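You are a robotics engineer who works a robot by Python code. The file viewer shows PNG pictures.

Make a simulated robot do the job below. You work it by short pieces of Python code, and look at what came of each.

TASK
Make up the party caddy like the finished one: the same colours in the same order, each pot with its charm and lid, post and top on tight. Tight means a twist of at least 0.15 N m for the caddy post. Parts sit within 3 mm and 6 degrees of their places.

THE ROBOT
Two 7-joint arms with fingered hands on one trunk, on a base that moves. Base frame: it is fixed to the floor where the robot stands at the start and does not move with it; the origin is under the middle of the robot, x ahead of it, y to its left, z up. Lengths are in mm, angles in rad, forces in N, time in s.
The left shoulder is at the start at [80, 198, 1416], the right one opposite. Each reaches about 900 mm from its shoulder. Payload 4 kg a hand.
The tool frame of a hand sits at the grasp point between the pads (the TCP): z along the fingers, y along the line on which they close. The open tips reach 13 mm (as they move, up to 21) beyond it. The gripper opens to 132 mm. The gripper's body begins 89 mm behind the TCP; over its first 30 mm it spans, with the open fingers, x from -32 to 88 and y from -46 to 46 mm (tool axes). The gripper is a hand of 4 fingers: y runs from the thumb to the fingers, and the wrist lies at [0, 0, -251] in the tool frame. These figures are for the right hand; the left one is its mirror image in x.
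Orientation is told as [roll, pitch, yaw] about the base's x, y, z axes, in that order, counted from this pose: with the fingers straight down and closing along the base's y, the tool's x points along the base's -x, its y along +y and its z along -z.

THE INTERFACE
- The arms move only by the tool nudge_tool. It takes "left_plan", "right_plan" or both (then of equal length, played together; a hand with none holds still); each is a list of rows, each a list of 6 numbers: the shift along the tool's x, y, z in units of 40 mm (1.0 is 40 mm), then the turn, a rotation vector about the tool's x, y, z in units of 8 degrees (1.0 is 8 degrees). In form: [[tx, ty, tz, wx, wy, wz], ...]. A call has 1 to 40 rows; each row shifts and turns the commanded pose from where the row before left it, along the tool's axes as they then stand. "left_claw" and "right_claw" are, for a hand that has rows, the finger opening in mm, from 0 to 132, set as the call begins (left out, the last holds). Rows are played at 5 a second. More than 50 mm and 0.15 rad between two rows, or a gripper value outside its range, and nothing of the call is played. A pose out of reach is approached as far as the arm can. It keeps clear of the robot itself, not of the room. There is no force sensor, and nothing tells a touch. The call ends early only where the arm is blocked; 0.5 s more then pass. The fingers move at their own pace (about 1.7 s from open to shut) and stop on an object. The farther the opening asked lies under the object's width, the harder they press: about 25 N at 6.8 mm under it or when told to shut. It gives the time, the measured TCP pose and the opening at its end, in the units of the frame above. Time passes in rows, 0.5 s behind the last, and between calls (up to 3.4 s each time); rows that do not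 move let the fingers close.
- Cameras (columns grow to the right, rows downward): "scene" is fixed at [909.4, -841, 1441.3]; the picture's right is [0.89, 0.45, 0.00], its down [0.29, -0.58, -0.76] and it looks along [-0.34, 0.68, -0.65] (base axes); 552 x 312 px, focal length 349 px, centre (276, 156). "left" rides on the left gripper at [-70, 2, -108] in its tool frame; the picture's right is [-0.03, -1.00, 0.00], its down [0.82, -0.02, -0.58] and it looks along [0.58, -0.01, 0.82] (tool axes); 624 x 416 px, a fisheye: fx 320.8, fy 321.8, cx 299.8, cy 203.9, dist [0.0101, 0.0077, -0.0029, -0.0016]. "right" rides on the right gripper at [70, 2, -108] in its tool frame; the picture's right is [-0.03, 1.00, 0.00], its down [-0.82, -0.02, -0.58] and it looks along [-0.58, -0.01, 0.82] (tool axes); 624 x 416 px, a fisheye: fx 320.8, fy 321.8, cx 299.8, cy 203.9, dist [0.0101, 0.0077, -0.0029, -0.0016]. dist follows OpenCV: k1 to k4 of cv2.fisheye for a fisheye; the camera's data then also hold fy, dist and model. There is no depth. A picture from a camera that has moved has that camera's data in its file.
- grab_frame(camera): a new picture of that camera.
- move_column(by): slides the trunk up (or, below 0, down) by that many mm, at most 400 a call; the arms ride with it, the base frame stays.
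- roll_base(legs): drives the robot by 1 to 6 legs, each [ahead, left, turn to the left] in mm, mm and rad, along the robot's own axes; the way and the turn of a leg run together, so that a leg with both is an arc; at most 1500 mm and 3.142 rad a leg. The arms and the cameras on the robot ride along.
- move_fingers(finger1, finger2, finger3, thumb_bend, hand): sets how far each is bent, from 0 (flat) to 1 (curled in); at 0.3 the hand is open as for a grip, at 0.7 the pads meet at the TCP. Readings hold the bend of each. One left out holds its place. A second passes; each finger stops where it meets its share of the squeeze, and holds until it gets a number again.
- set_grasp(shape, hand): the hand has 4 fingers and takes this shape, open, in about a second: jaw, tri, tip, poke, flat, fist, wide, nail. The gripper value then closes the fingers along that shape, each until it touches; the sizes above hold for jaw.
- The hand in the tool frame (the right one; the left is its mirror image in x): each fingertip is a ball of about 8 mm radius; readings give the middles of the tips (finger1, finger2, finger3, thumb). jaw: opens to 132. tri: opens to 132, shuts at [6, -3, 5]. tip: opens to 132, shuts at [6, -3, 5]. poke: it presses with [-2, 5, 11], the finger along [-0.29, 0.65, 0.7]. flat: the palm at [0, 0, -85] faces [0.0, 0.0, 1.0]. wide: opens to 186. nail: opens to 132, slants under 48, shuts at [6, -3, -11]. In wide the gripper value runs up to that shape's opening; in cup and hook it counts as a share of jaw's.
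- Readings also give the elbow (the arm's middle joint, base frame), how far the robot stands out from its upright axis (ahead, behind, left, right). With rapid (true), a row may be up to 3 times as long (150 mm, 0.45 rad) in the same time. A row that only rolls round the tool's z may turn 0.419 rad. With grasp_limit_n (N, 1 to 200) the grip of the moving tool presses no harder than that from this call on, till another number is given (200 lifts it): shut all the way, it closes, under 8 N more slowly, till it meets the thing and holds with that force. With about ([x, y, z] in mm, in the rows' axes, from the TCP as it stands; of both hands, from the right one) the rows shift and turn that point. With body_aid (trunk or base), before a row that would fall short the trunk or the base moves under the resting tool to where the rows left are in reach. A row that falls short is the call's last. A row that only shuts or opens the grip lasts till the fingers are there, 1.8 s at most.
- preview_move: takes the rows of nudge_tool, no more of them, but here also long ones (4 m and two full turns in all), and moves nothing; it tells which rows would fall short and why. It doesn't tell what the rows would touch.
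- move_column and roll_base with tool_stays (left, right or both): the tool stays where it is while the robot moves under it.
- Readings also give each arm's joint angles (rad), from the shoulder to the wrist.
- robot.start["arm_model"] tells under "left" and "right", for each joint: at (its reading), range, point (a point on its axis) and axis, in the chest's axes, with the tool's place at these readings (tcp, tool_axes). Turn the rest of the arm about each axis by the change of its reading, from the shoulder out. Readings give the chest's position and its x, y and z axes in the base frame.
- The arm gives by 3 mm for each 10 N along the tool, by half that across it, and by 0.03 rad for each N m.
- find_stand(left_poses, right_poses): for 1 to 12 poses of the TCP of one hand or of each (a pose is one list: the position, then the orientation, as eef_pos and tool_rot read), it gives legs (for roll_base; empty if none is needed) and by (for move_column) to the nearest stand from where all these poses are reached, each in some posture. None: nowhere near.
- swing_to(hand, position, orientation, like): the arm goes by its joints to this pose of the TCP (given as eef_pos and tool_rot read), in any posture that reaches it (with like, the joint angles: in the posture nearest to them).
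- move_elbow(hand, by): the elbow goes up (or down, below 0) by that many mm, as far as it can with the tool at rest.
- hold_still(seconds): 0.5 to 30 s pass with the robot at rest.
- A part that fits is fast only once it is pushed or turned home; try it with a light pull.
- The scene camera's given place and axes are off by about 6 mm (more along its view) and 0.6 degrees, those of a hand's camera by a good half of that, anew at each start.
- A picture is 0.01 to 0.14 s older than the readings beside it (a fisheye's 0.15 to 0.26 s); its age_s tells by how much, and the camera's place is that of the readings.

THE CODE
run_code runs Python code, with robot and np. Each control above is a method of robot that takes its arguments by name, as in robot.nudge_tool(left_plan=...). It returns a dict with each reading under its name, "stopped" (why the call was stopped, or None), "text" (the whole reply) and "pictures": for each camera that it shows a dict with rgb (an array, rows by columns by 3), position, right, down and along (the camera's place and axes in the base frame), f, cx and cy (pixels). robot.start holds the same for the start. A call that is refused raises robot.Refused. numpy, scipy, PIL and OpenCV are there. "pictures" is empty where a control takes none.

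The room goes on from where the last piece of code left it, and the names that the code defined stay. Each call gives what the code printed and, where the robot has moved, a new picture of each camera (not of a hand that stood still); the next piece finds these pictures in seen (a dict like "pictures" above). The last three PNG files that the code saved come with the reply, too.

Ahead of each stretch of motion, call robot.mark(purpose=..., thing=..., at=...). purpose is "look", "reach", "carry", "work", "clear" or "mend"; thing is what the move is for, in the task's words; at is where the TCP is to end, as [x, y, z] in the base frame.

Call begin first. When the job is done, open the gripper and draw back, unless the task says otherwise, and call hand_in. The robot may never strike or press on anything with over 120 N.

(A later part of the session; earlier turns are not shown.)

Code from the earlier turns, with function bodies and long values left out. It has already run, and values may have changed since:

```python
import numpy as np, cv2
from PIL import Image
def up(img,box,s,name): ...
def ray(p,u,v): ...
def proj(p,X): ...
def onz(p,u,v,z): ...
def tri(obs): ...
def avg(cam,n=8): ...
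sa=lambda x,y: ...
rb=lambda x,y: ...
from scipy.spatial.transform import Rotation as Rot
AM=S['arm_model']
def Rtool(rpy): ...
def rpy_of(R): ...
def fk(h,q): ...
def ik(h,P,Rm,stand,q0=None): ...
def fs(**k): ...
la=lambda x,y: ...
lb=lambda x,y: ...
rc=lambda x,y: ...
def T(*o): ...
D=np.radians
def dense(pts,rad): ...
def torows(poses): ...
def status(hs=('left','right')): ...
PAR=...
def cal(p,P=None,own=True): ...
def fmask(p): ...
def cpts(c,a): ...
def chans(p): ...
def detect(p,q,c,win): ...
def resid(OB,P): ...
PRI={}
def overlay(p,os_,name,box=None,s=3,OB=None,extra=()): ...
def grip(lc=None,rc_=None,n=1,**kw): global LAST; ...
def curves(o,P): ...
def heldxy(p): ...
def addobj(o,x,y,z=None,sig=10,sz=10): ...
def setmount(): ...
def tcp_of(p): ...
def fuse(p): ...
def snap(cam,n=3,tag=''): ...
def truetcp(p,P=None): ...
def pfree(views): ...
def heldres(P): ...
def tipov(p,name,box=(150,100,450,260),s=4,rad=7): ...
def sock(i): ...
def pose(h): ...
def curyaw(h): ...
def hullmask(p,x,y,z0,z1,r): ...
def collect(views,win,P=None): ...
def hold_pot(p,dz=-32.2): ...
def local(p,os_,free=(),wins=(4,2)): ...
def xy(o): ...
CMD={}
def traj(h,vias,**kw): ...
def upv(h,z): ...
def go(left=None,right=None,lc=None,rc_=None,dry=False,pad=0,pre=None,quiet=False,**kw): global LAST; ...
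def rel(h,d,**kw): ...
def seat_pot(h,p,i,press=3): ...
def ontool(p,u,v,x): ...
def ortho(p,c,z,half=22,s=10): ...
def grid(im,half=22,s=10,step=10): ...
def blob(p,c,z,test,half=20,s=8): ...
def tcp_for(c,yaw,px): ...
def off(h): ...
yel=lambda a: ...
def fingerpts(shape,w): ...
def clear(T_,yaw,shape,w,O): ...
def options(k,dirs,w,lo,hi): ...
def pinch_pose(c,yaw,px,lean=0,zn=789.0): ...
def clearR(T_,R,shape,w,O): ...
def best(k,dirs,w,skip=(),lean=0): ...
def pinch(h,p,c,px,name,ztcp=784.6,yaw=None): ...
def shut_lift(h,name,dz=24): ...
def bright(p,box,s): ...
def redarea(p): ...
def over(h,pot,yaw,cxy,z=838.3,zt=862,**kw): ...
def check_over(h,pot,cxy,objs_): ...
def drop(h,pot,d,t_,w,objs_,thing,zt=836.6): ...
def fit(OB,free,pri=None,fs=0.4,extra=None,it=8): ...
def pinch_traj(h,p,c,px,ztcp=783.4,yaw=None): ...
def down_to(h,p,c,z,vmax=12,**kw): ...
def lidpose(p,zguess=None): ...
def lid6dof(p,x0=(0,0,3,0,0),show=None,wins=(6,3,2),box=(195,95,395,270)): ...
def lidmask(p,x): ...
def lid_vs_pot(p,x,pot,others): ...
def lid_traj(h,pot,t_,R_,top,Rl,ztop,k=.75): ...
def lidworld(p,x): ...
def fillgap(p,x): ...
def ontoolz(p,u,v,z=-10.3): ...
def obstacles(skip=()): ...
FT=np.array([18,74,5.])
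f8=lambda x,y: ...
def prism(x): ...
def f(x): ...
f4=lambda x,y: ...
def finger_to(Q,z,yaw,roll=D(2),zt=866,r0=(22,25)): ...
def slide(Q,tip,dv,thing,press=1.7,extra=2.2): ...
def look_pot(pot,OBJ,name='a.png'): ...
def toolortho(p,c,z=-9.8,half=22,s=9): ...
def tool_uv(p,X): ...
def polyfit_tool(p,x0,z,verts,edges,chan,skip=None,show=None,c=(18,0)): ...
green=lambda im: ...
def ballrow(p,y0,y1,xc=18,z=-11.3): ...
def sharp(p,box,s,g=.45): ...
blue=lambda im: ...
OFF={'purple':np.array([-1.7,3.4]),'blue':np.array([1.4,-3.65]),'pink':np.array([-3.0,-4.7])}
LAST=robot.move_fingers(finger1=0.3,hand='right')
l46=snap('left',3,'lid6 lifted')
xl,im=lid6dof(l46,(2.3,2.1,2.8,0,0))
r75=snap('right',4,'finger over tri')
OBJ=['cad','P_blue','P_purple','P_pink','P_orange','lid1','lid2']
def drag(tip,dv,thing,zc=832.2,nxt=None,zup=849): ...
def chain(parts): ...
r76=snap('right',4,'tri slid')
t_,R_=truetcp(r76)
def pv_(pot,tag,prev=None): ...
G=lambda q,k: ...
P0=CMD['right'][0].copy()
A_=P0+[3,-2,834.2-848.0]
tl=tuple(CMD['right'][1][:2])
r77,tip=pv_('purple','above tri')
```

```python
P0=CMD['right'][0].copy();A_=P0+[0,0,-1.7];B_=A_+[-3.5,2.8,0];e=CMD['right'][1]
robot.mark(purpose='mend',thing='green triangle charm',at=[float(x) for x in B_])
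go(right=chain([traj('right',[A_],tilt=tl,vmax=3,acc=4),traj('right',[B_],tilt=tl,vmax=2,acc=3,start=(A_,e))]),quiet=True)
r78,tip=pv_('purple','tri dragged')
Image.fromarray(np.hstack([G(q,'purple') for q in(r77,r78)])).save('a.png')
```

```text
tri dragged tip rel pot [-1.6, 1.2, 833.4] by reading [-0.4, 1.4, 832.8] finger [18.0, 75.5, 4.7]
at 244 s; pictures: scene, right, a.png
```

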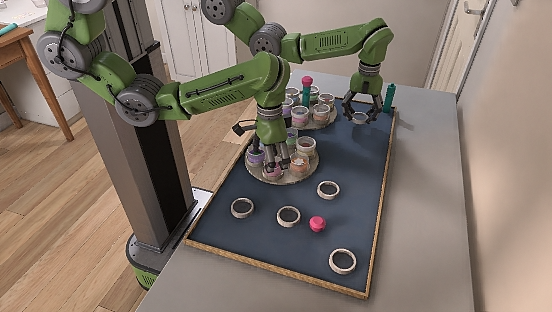

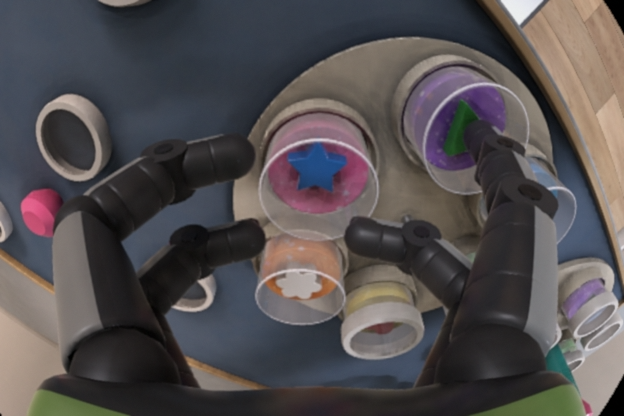

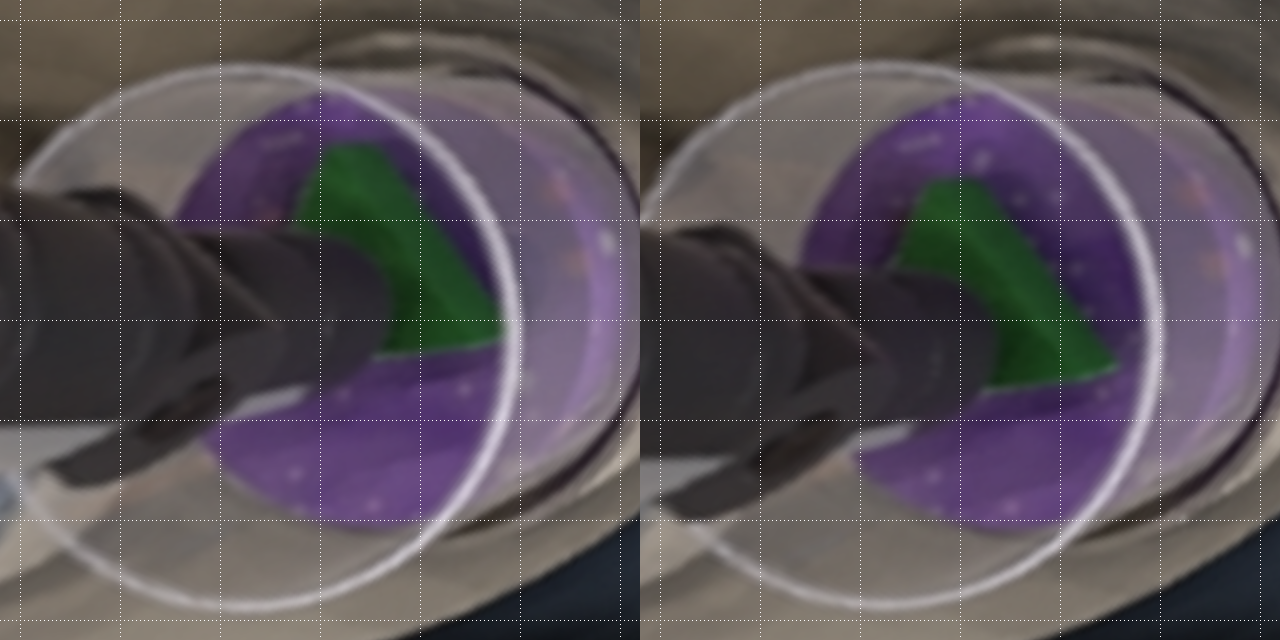

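```python
def hop(tip,pot,off,thing,z=835.3,zt=849):
    P0=CMD['right'][0].copy();d=np.r_[xy('P_'+pot)+off-tip[:2],z-tip[2]];T_=P0+d;zz=P0[2]+zt-tip[2]
    robot.mark(purpose='mend',thing=thing,at=[float(x) for x in T_])
    return traj('right',[[P0[0],P0[1],zz],[T_[0],T_[1],zz],T_],tilt=tuple(CMD['right'][1][:2]),rad=[(7,12),(12,7)],vmax=26,acc=8,vstart=(2.5,2),vend=(3,3))
go(right=hop(tip+[.6,0,-.3],'blue',OFF['blue'],'yellow sun charm'),quiet=True)
OBJ=['cad','P_blue','P_purple','P_pink','P_green','P_orange','ref']
r79,tip=pv_('blue','above sun')
Image.fromarray(np.hstack([G(r79,k) for k in('purple','blue')])).save('a.png')
```

```text
above sun tip rel pot [-0.0, -4.8, 834.8] by reading [0.0, -4.7, 834.1] finger [18.2, 74.3, 5.1]
at 246 s; pictures: scene, right, a.png
```

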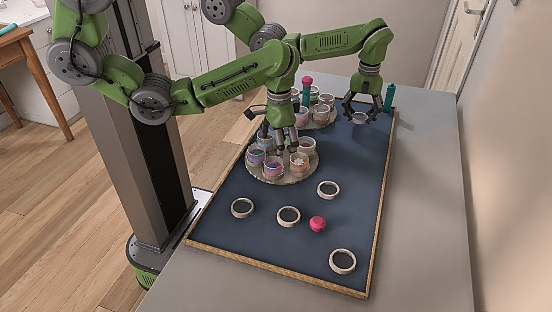

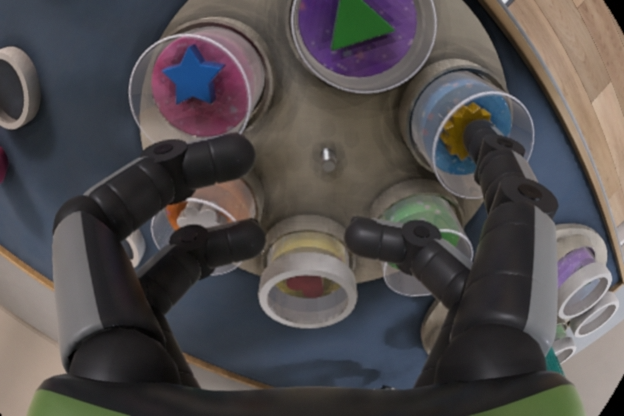

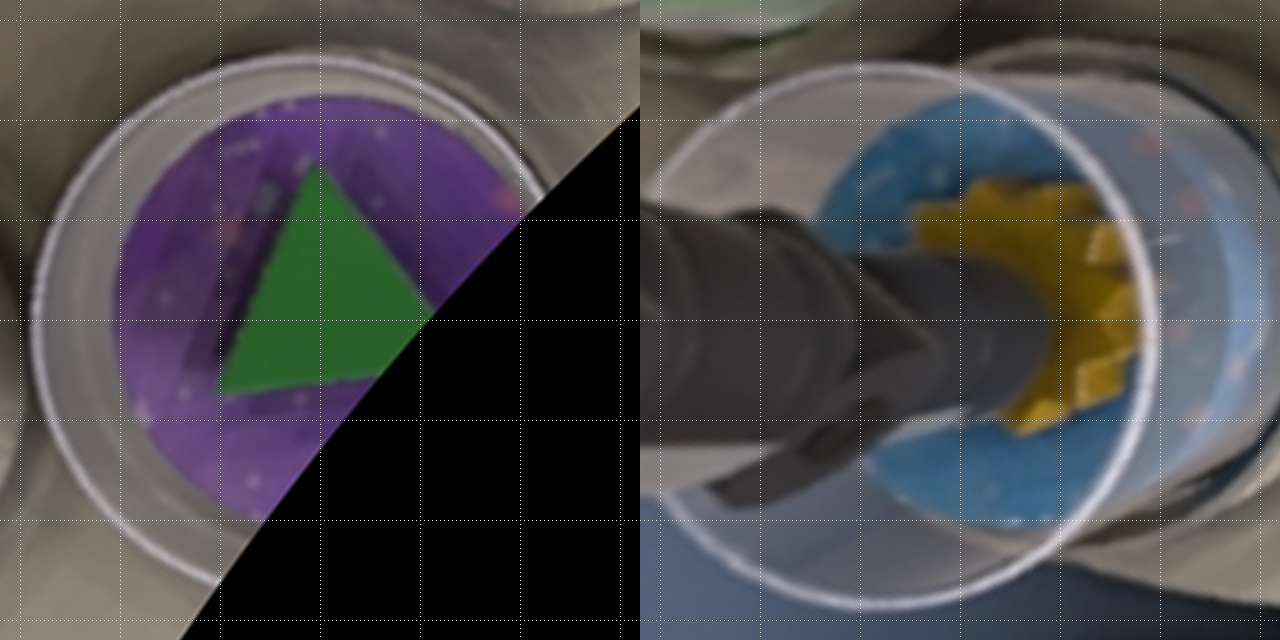

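```python
P0=CMD['right'][0].copy();A_=P0+[0,0,-1.6];B_=A_+[-3.1,5.0,0];e=CMD['right'][1]
robot.mark(purpose='mend',thing='yellow sun charm',at=[float(x) for x in B_])
go(right=chain([traj('right',[A_],tilt=tl,vmax=3,acc=4),traj('right',[B_],tilt=tl,vmax=2.2,acc=3,start=(A_,e))]),quiet=True)
r80,tip=pv_('blue','sun dragged')
Image.fromarray(np.hstack([G(q,'blue') for q in(r79,r80)])).save('a.png')
```

```text
sun dragged tip rel pot [-2.0, 1.8, 833.9] by reading [-1.3, 1.7, 833.7] finger [18.2, 74.3, 5.1]
at 247 s; pictures: scene, right, a.png
```

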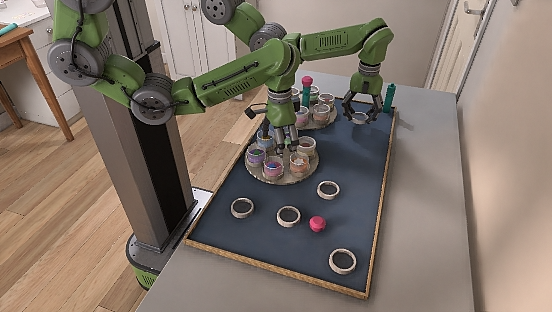

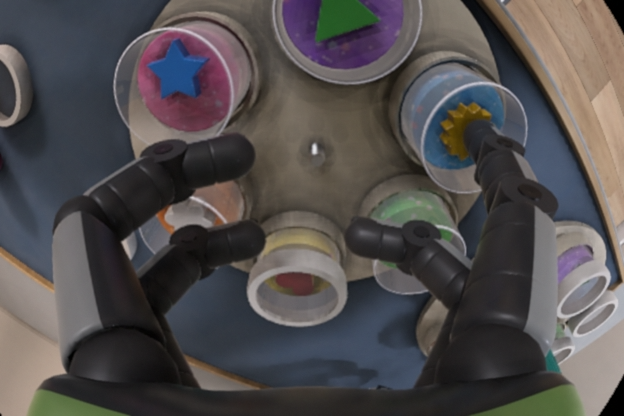

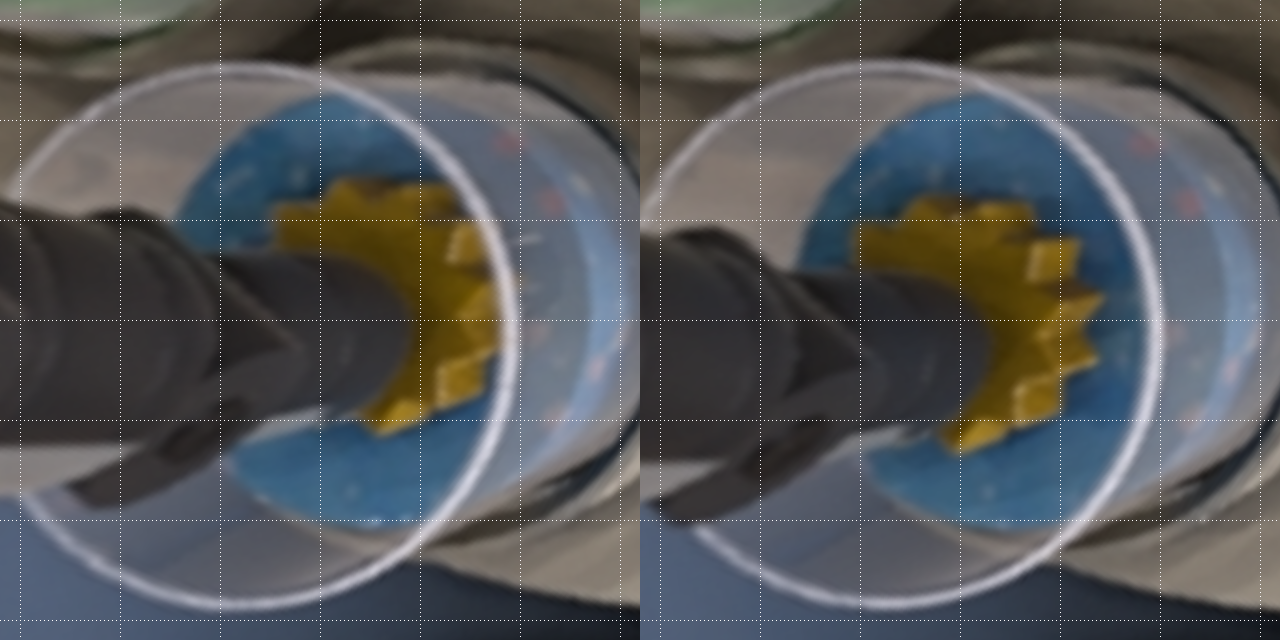

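```python
robot.mark(purpose='clear',thing='yellow sun charm',at=[float(x) for x in CMD['right'][0]+[0,0,17]])
go(right=rel('right',[0,0,17],vmax=10,acc=5,vstart=(2.5,2)),quiet=True)
r81,tip=pv_('blue','sun lifted off')
Image.fromarray(np.hstack([G(r81,k) for k in('blue','purple','pink')])).save('a.png')
```

```text
sun lifted off tip rel pot [-2.0, 1.4, 850.4] by reading [-1.3, 1.1, 850.5] finger [18.2, 74.3, 5.1]
at 249 s; pictures: scene, right, a.png
```

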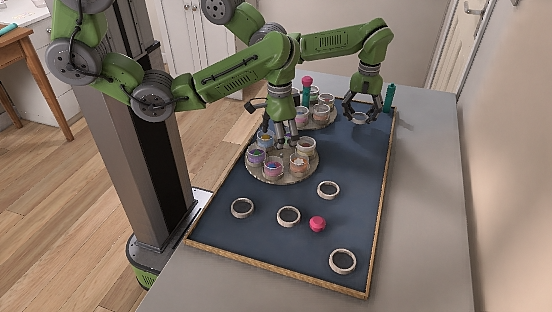

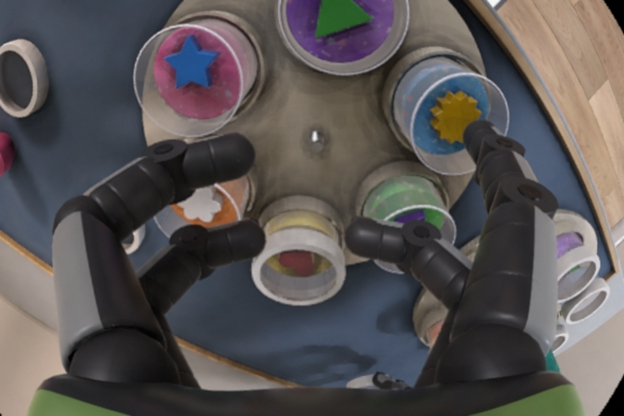

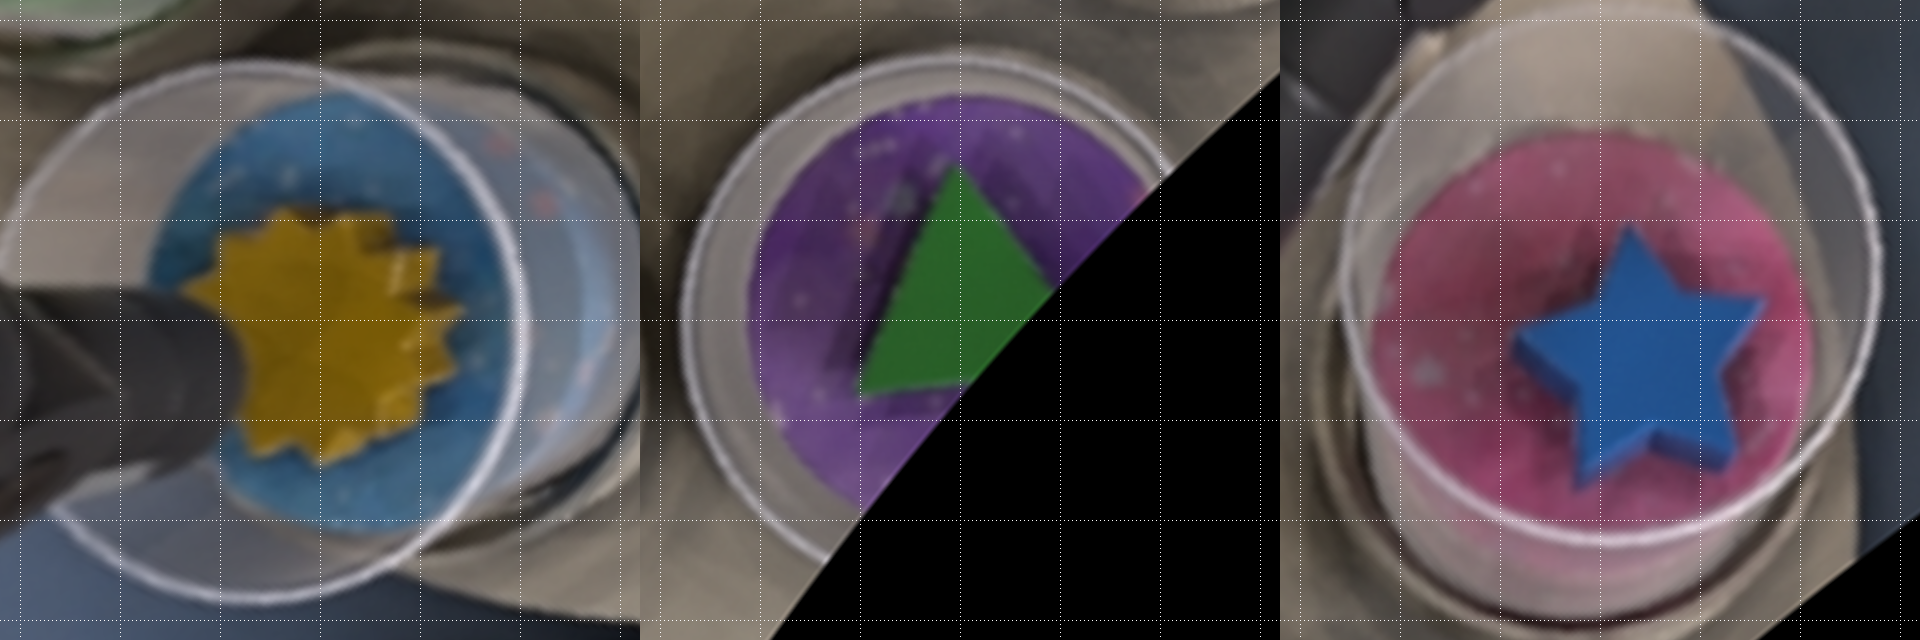

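```python
P0=CMD['right'][0].copy();A_=P0+[0,0,-17.0];B_=A_+[1.3,-1.6,0];U_=B_+[0,0,16];e=CMD['right'][1]
robot.mark(purpose='mend',thing='yellow sun charm',at=[float(x) for x in B_])
go(right=chain([traj('right',[A_],tilt=tl,vmax=8,acc=4,vend=(3,2)),traj('right',[B_],tilt=tl,vmax=1.5,acc=3,start=(A_,e)),None,traj('right',[U_],tilt=tl,vmax=10,acc=5,vstart=(2.5,2),start=(B_,e))]),quiet=True)
r82,tip=pv_('blue','sun lifted off 2')
Image.fromarray(np.hstack([G(q,'blue') for q in(r81,r82)])).save('a.png')
```

```text
sun lifted off 2 tip rel pot [-1.5, 0.3, 849.1] by reading [-1.8, 0.3, 849.7] finger [18.2, 74.3, 5.1]
at 252 s; pictures: scene, a.png
```

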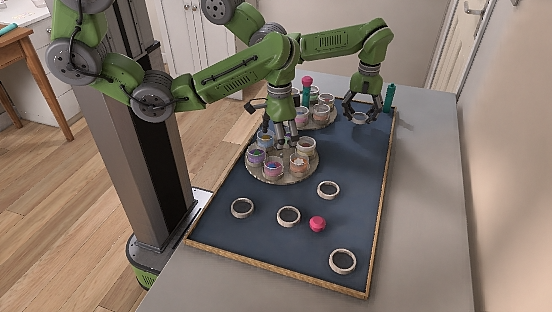

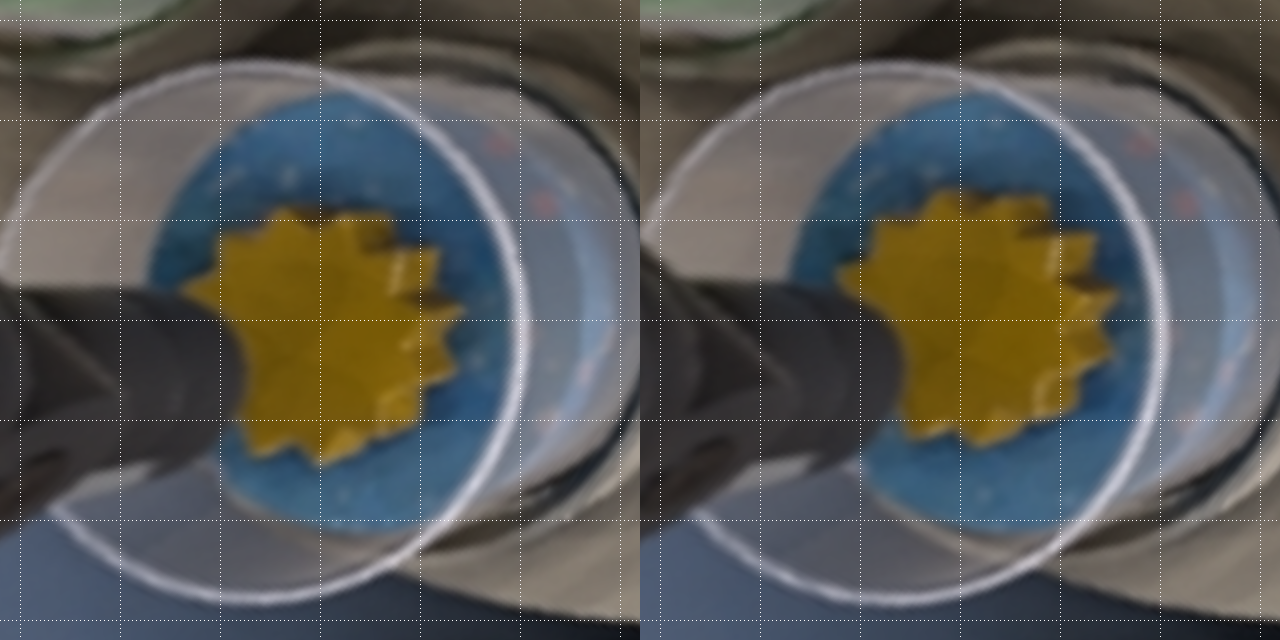

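```python
P0=CMD['right'][0].copy();T_=P0+np.r_[xy('P_pink')+[-2.2,-4.2]-tip[:2],835.6-849.4]
robot.mark(purpose='mend',thing='blue star charm',at=[float(x) for x in T_])
go(right=traj('right',[[T_[0],T_[1],P0[2]],T_],tilt=tl,rad=[(14,7)],vmax=30,acc=9,vend=(3,3)),quiet=True)
OBJ=['cad','P_purple','P_pink','P_orange','lid1','lid2']
r83,tip=pv_('pink','above star')
Image.fromarray(G(r83,'pink')).save('a.png')
```

```text
above star tip rel pot [-1.4, -4.3, 835.9] by reading [-1.6, -3.2, 836.1] finger [18.2, 74.3, 5.1]
at 254 s; pictures: scene, right, a.png
```

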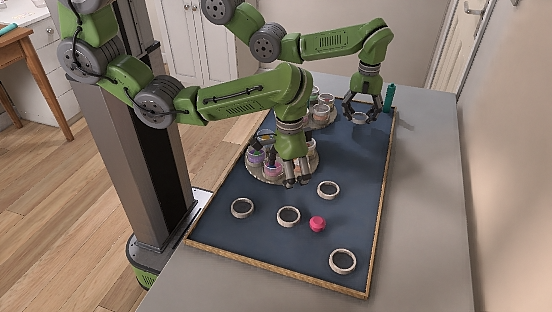

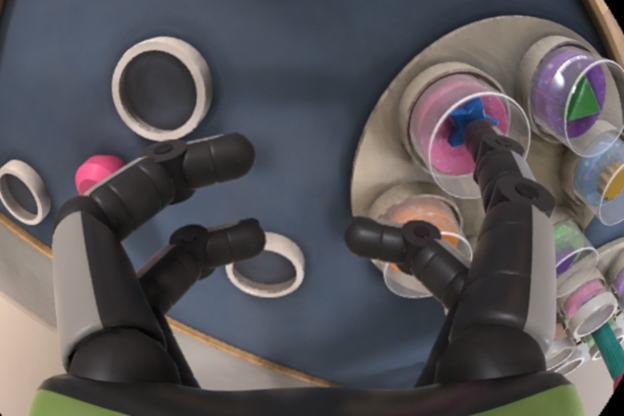

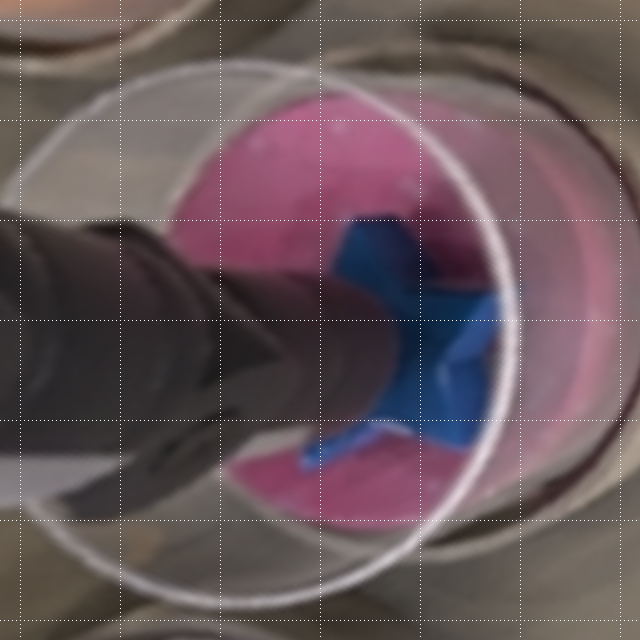

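```python
P0=CMD['right'][0].copy();A_=P0+[0,0,-2.4];B_=A_+[2.7,4.8,0];U_=B_+[0,0,18];e=CMD['right'][1]
robot.mark(purpose='mend',thing='blue star charm',at=[float(x) for x in B_])
go(right=chain([traj('right',[A_],tilt=tl,vmax=1.5,acc=4),traj('right',[B_],tilt=tl,vmax=2.2,acc=3,start=(A_,e)),None,traj('right',[U_],tilt=tl,vmax=10,acc=5,vstart=(2.5,2),start=(B_,e))]),quiet=True)
r84=pv_('pink','star lifted off')[0]
Image.fromarray(np.hstack([G(q,'pink') for q in(r83,r84)])).save('a.png')
```

```text
star lifted off tip rel pot [1.8, -0.2, 851.1] by reading [2.6, 0.4, 850.9] finger [18.2, 74.3, 5.1]
at 256 s; pictures: scene, right, a.png
```

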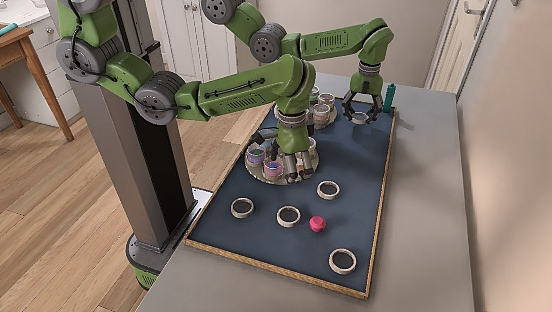

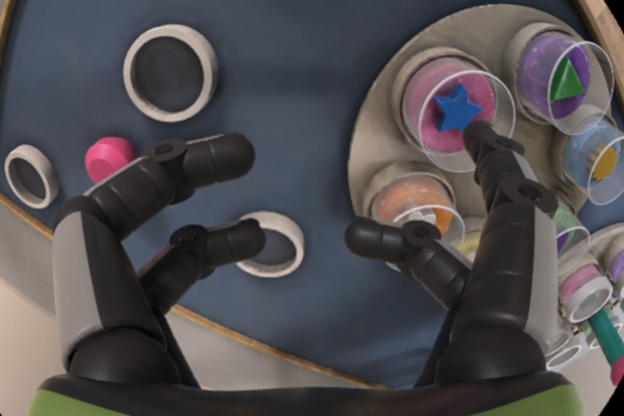

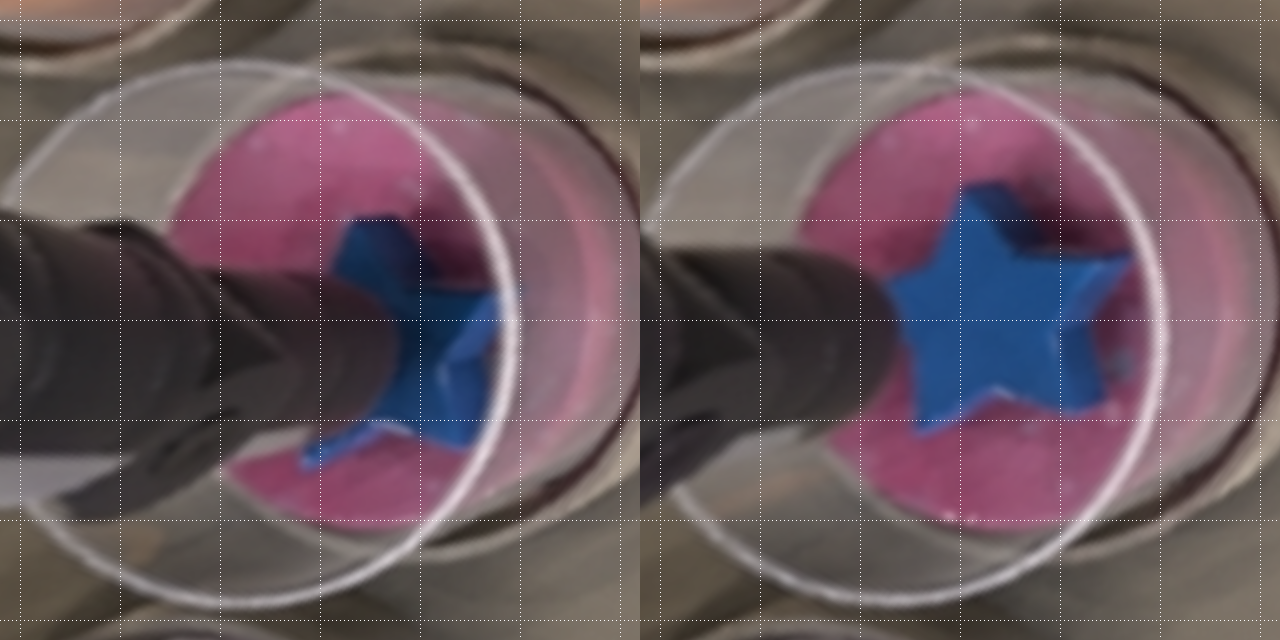

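```python
print(np.round(AM['right']['range'],2).tolist())
robot.mark(purpose='reach',thing='lid',at=[*xy('lid2'),802])
LAST=robot.set_grasp(shape='jaw',hand='right');status(['right'])
def pvpose(h,P,yaw,via=None):
    t=traj(h,[upv(h,max(CMD[h][0][2],866)),[P[0],P[1],866],P],yaw=yaw,rad=10,vmax=45,acc=30);k=int(np.ceil(t[0]))
    r=robot.preview_move(**{h+'_plan':torows([t[1](u) for u in np.linspace(0,1,k+1)])});return r['text'][:330].replace('\n',' ')
for pot,ys in(('purple',(-52.1,127.9)),('blue',(67.9,)),('pink',(7.9,)),('orange',(67.9,))):
    for y in ys: print(pot,y,pvpose('right',[*xy('P_'+pot),836],D(y)))
for y in(7.9,187.9): print('green',y,pvpose('left',[*xy('P_green'),836],D(y)))
```

```text
[[-1.87, 1.87], [-1.15, 2.16], [-0.45, 1.66], [0.03, 2.57], [-2.86, 2.86], [-2.86, 2.86], [-3.0, 3.0]]
right [656.5, -275.2, 858.0] [-0.03, 0.0, 0.821] w 124.4 tips [[18.2, 74.3, 5.1], [-17.9, 73.1, 5.2], [-18.0, -72.6, 5.2], [18.5, -72.9, 5.9]] q [-0.143, -0.339, 1.122, 1.169, 2.121, 2.51, 0.016]
t 257.4 chest z 1282.1 stopped None
purple -52.1 every row is in reach right fingertips at the last pose, as now bent (base frame): [[569.0, -153.0, 831.0], [591.0, -181.0, 831.0], [475.0, -272.0, 831.0], [452.0, -243.0, 830.0]]
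purple 127.9 every row is in reach right fingertips at the last pose, as now bent (base frame): [[475.0, -272.0, 831.0], [453.0, -244.0, 831.0], [569.0, -152.0, 831.0], [592.0, -182.0, 830.0]]
blue 67.9 every row is in reach right fingertips at the last pose, as now bent (base frame): [[437.0, -131.0, 831.0], [450.0, -98.0, 831.0], [588.0, -153.0, 831.0], [574.0, -187.0, 830.0]]
pink 7.9 every row is in reach right fingertips at the last pose, as now bent (base frame): [[559.0, -168.0, 831.0], [595.0, -163.0, 831.0], [616.0, -309.0, 831.0], [579.0, -314.0, 830.0]]
orange 67.9 every row is in reach right fingertips at the last pose, as now bent (base frame): [[567.0, -183.0, 831.0], [580.0, -149.0, 831.0], [717.0, -204.0, 831.0], [704.0, -239.0, 830.0]]
green 7.9 every row is in reach left fingertips at the last pose, as now bent (base frame): [[583.0, -71.0, 832.0], [547.0, -73.0, 831.0], [554.0, -129.0, 830.0], [590.0, -121.0, 831.0]]
green 187.9 every row is in reach left fingertips at the last pose, as now bent (base frame): [[554.0, -128.0, 831.0], [590.0, -126.0, 830.0], [583.0, -70.0, 831.0], [547.0, -78.0, 831.0]]
at 257 s; pictures: scene, right
```

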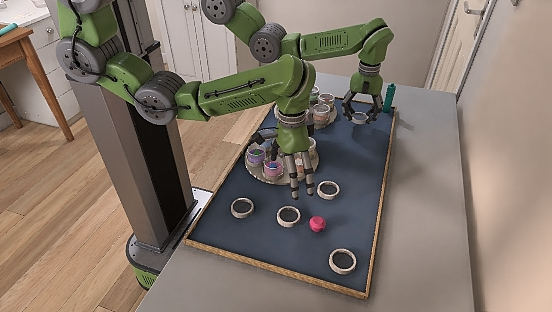

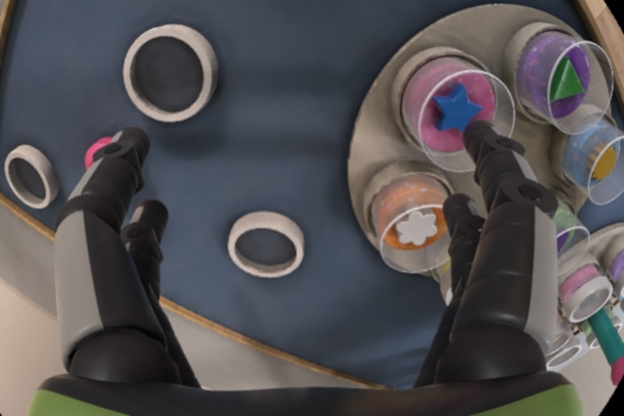

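```python
def lid_over(h,pot,yw,x,zt=864,z=856,r0=(26,36),vmax=32,corr=(0,0)):
    t=xy('P_'+pot)-(Rtool([0,0,yw])@x[:3])[:2]+np.array(corr)
    return traj(h,[upv(h,zt),[*t,zt],[*t,z]],yaw=yw,rad=[r0,(30,zt-z-.5)],rot=(15,-25),vmax=vmax,acc=9),t
tl_,t=lid_over('left','green',D(187.9),xl,corr=(-1,0))
l=xy('lid2')+[1,0]
tr_=traj('right',[[*l,858],[*l,826]],yaw=D(7.9),rad=[(40,28)],rot=(0,-15),vmax=30,acc=9)
print(tl_[0],tr_[0])
robot.mark(purpose='carry',thing='lid',at=[*t,840])
go(tl_,tr_+('early',),rc_=60,grasp_limit_n=12)
l47=snap('left',3,'lid over green');xl,_=lid6dof(l47,xl,'a.png')
t_,R_,top,Rl=lid_vs_pot(l47,xl,'green',['cad','P_blue','P_purple','P_orange','ref'])
r85=snap('right',3,'lid2 hover')
def find_lid(p,l,others):
    PRI[l+'.x']=(PAR[l+'.x'],3);PRI[l+'.y']=(PAR[l+'.y'],3);OB=local(p,[l]+others,[l+'.x',l+'.y']);print(l,np.round(xy(l),1),'tcp',np.round(truetcp(p)[0],1));return OB
OB=find_lid(r85,'lid2',['lid1','lid3','lid5','cad']);overlay(r85,['lid2'],'c.png',(200,70,390,240),4,OB)
```

```text
14.679026535601286 7.173973901355023
15 rows; err {'left': [1.7, -0.9, -1.0], 'right': [1.1, -0.2, -1.1]}
left [566.8, -99.5, 855.0] [0.0, 0.0, -3.002] w 38.2 tips [[-18.0, 25.7, 3.8], [18.7, 29.0, 4.7], [18.0, -27.3, 5.2], [-18.0, -23.8, 4.4]] q [-0.461, -0.288, 0.834, 1.515, 1.847, 2.859, 0.752]
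right [689.5, -353.2, 824.9] [0.005, 0.0, 0.147] w 60.2 tips [[17.7, 37.8, 5.0], [-17.9, 37.7, 6.2], [-17.5, -37.9, 5.6], [19.1, -38.1, 5.4]] q [0.077, -0.148, 0.853, 1.203, 2.197, 2.452, 0.522]
t 261.6 chest z 1281.9 stopped None
lid in tool [1.7 1.2 2.9 0.4 4.2] n [42, 26, 41] res 0.17
pot [567.6 -99.5] lid top [566.5 -99.8 853.3] bottom [567.3 -99.6 841.7] tilt deg [4.1 1. ] n [('P_green', 32), ('P_green', 30)] tcp [564.6 -98.8 856.1]
lid2 [ 687.6 -353.3] tcp [ 688.8 -353.   825.4]
at 262 s; pictures: scene, right, left, a.png, b.png, c.png
```

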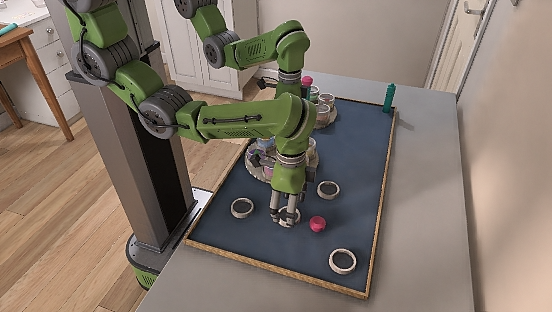

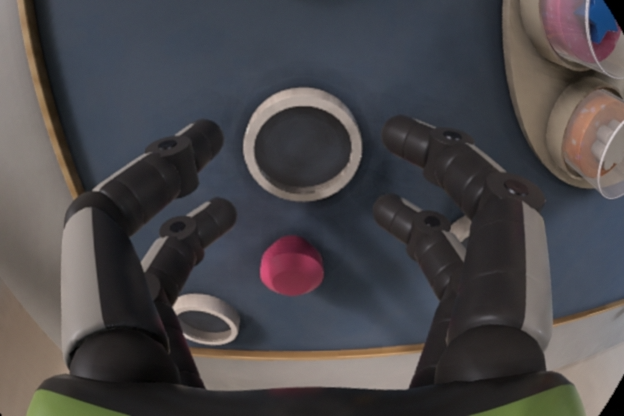

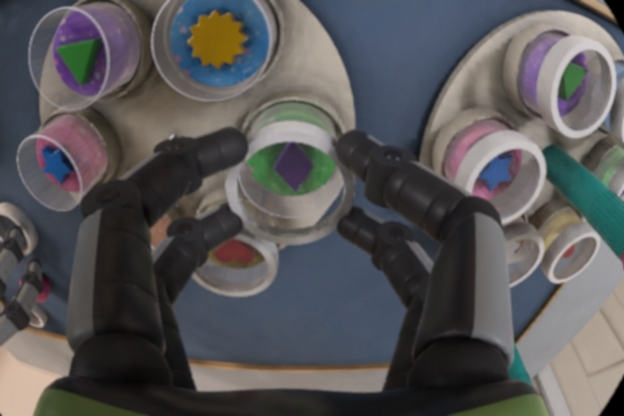

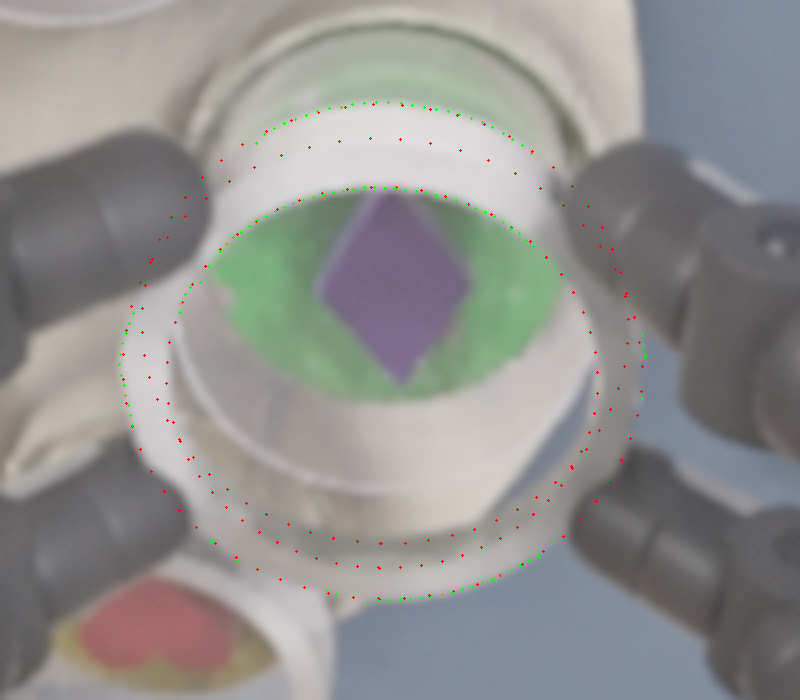

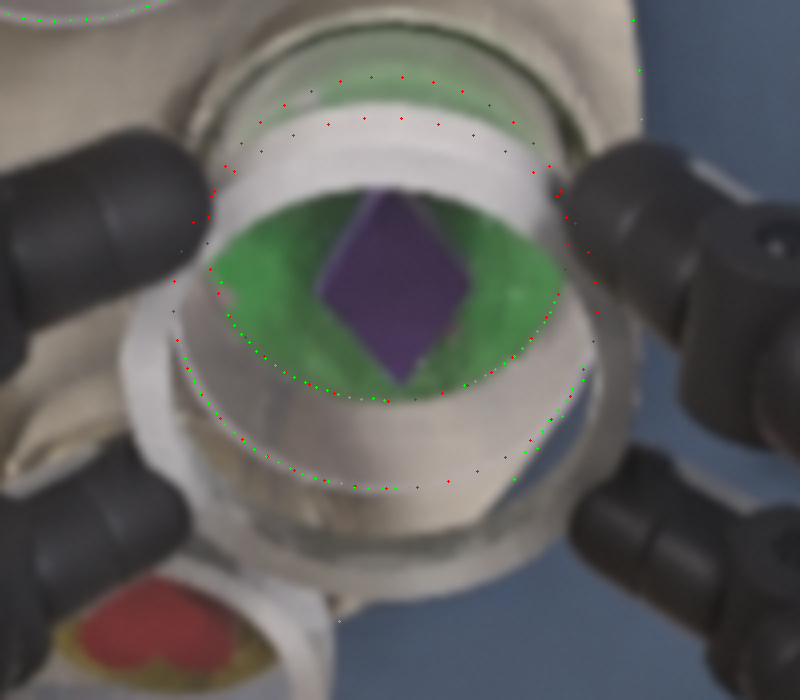

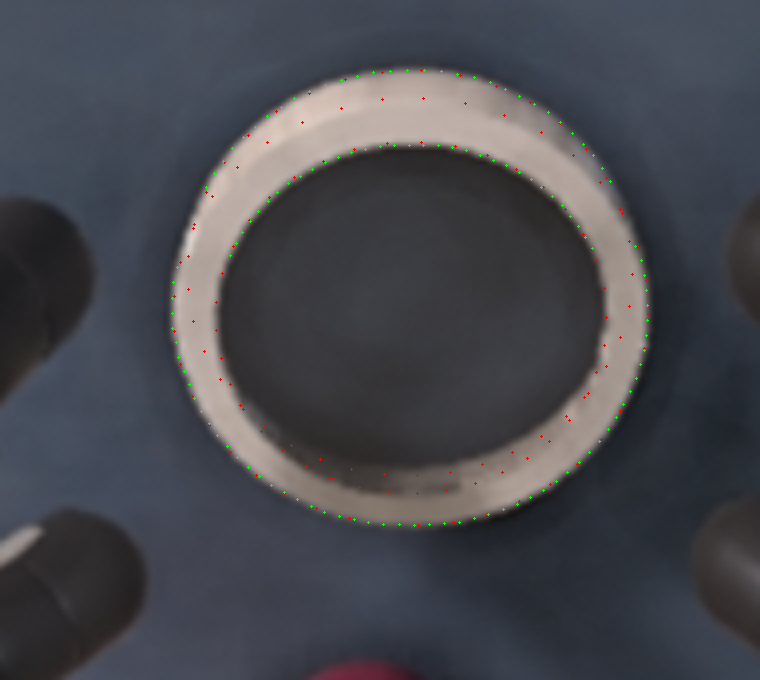

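```python
def lid_vs_pot(p,x,pot,others,cut=(),name='b.png'):
    lidmask(p,x);o='P_'+pot
    for (x0,y0,x1,y1) in cut: p['_hm'][y0:y1,x0:x1]=1
    PRI[o+'.x']=(PAR[o+'.x'],.6);PRI[o+'.y']=(PAR[o+'.y'],.6)
    OB=local(p,[o]+others,[o+'.x',o+'.y'],wins=(4,2,2));t_,R_=truetcp(p)
    Rl=R_@Rot.from_rotvec([D(x[3]),D(x[4]),0]).as_matrix();top=t_+R_@x[:3];bot=top+Rl[:,2]*11.6
    print('pot',np.round(xy(o),1),'lid top',np.round(top,1),'bottom',np.round(bot,1),'tilt deg',np.round(np.degrees(Rl[:2,2]),1),'n',[(b[1],len(b[3])) for b in OB if b[1]==o],'tcp',np.round(t_,1),np.round(rpy_of(R_),3))
    overlay(p,[o],name,(195,95,395,270),4,OB)
    return t_,R_,top,Rl
t_,R_,top,Rl=lid_vs_pot(l47,xl,'green',['cad','P_blue','P_purple','P_pink','ref'],cut=[(320,184,350,222)])
go(left=lid_traj('left','green',t_,R_,top,Rl,836.4),dry=True)
```

```text
pot [567.7 -99.5] lid top [566.4 -99.7 853.3] bottom [567.3 -99.5 841.8] tilt deg [4.1 1. ] n [('P_green', 23), ('P_green', 29)] tcp [564.6 -98.8 856.2] [ 1.000e-03  1.000e-03 -3.002e+00]
shift [  1.4   0.3 -16.8] tilt [ 0.005 -0.055  3.279]
5 rows every row is in reach
left fingertips at the last pose, as now bent (base frame): [[553.0, -126.0, 836.0], [589.0, -125.0, 833.0], [581.0, -69.0, 832.0], [546.0, -77.0, 834.0]]
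at 262 s; pictures: scene, b.png
```

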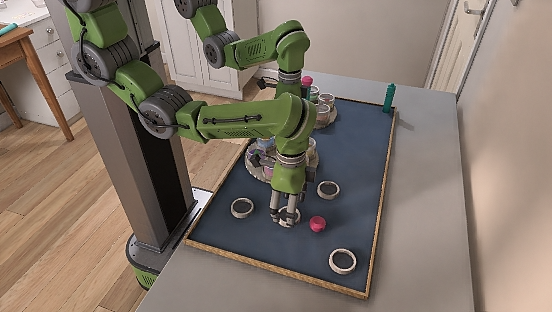

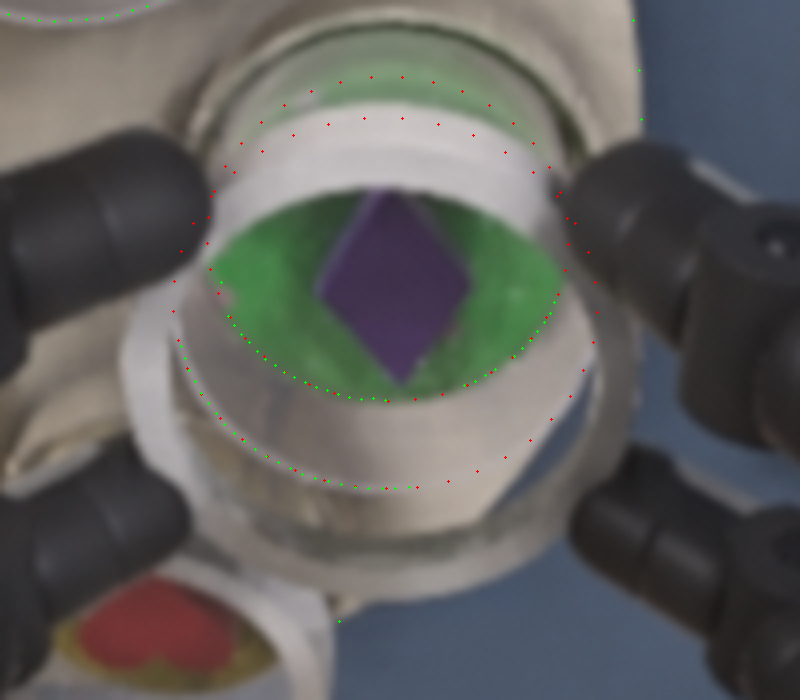

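```python
robot.mark(purpose='work',thing='lid',at=[566,-98.5,839])
go(left=lid_traj('left','green',t_,R_,top,Rl,836.4),right=down_to('right',r85,xy('lid2'),801.2,vmax=9))
l48=snap('left',3,'lid on green');xl,_=lid6dof(l48,xl,'a.png')
OL=['cad','P_blue','P_purple','P_pink','ref']
lidmask(l48,xl);local(l48,OL);lidworld(l48,xl);print('gap',fillgap(l48,xl))
r86=snap('right',2,'around lid2');local(r86,['lid2']);print(np.round(truetcp(r86)[0],1))
```

```text
shift [  1.4   0.3 -16.8] tilt [ 0.005 -0.055  3.279]
right shift [ -1.3  -0.3 -24.2]
5 rows; err {'left': [1.0, -0.3, 2.4], 'right': [0.2, 0.1, 0.1]}
left [567.5, -98.6, 841.6] [0.006, -0.055, -3.002] w 38.3 tips [[-18.0, 25.7, 3.8], [18.7, 29.0, 4.7], [18.0, -27.3, 5.2], [-18.0, -23.8, 4.4]] q [-0.438, -0.281, 0.873, 1.391, 1.983, 2.749, 0.846]
right [687.3, -353.2, 801.9] [0.005, -0.001, 0.139] w 60.2 tips [[17.7, 37.8, 5.0], [-18.1, 37.7, 5.2], [-17.5, -37.9, 5.6], [19.1, -38.1, 5.4]] q [0.08, -0.126, 0.763, 1.215, 2.271, 2.351, 0.6]
t 263.0 chest z 1284.3 stopped None
lid in tool [1.8 1.2 2.6 0.6 3.1] n [37, 22, 49] res 0.17
lid top [568.2 -99.4 838.9] tilt [-0.   0.2] tcp [566.4 -98.4 841.6] cmd [566.5 -98.3 839.2]
gap 21.0
[ 687.4 -354.   803. ]
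at 263 s; pictures: scene, right, left, a.png
```

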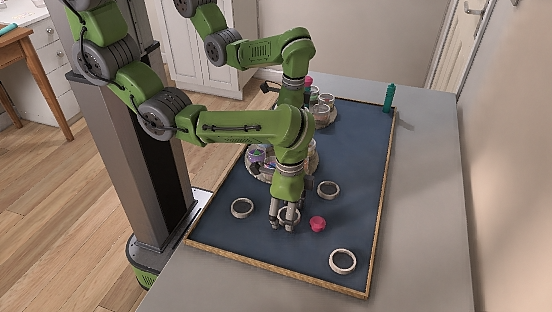

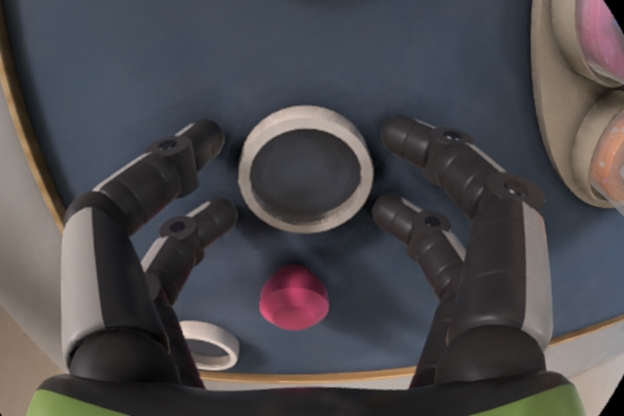

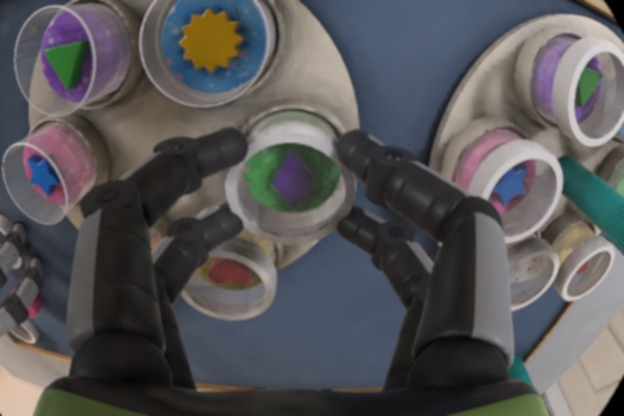

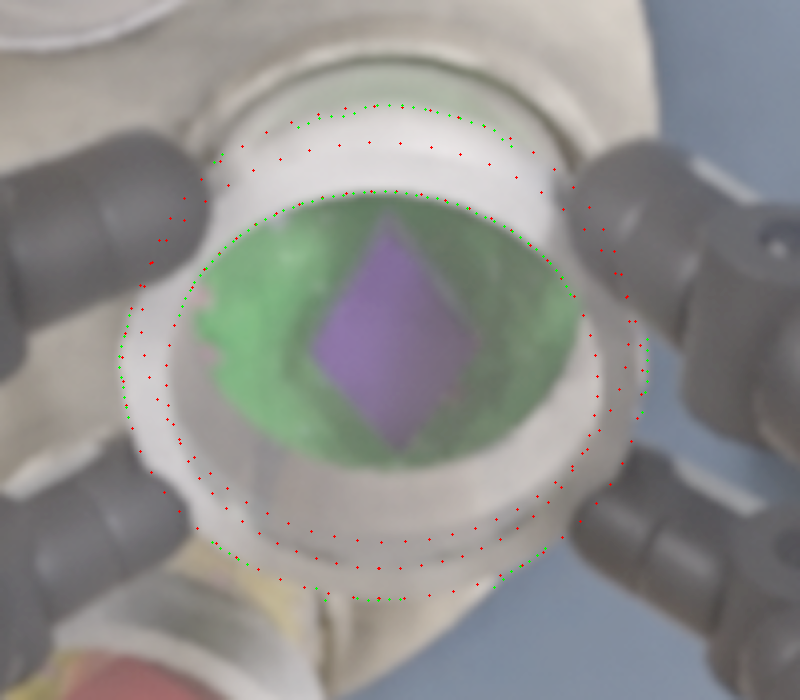

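```python
robot.mark(purpose='work',thing='lid',at=[566.4,-98.4,840])
go(left=rel('left',[0,0,-4.5],vmax=2.5,acc=3),lc=0,grasp_limit_n=22,quiet=True)
l49=snap('left',3,'green pressed');xl,_=lid6dof(l49,xl);lidmask(l49,xl);local(l49,OL);lidworld(l49,xl);print('gap',fillgap(l49,xl))
robot.mark(purpose='work',thing='lid',at=[566.4,-98.4,844])
go(left=rel('left',[0,0,10],vmax=3,acc=3),rc_=0,pad=2)
l50=snap('left',3,'green pulled');xl,_=lid6dof(l50,xl);lidmask(l50,xl);local(l50,OL);lidworld(l50,xl);print('gap',fillgap(l50,xl))
r87=snap('right',3,'lid2 gripped');xr,_=lid6dof(r87,(0,0,3,0,0),'b.png',box=(205,85,405,260))
Image.fromarray(np.hstack([bright(q,(195,85,395,260),4) for q in(l49,l50)])).save('a.png')
```

```text
lid in tool [1.9 0.8 2.1 0.3 3.1] n [36, 20, 41] res 0.19
lid top [568.1 -99.2 838.6] tilt [ 0.1 -0.1] tcp [566.2 -98.7 840.8] cmd [566.5 -98.3 834.7]
gap 20.4
4 rows; err {'left': [0.2, 0.0, 1.7]}
left [566.7, -98.3, 846.4] [0.003, -0.052, -3.003] w 36.1 tips [[-17.9, 22.9, 4.2], [18.7, 26.5, 4.1], [18.0, -25.7, 4.2], [-20.5, -19.3, 3.2]] q [-0.442, -0.323, 0.955, 1.337, 2.019, 2.705, 0.888]
right [687.2, -352.8, 801.5] [0.005, -0.001, 0.139] w 38.0 tips [[17.7, 26.5, 5.8], [-17.7, 28.0, 4.9], [-18.7, -27.6, 4.7], [19.5, -24.6, 4.3]] q [0.079, -0.106, 0.717, 1.25, 2.258, 2.367, 0.59]
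t 265.7 chest z 1285.0 stopped None
lid in tool [2.4 0.3 7.3 0.3 3.9] n [33, 21, 26] res 0.16
lid top [568.5 -99.1 838.1] tilt [0.8 0.2] tcp [566.5 -99.  845.6] cmd [566.5 -98.3 844.7]
gap 20.7
lid in tool [-1.2  0.1  2.3 -0.1 -0.4] n [58, 33, 53] res 0.14
at 266 s; pictures: scene, right, left, b.png, a.png
```

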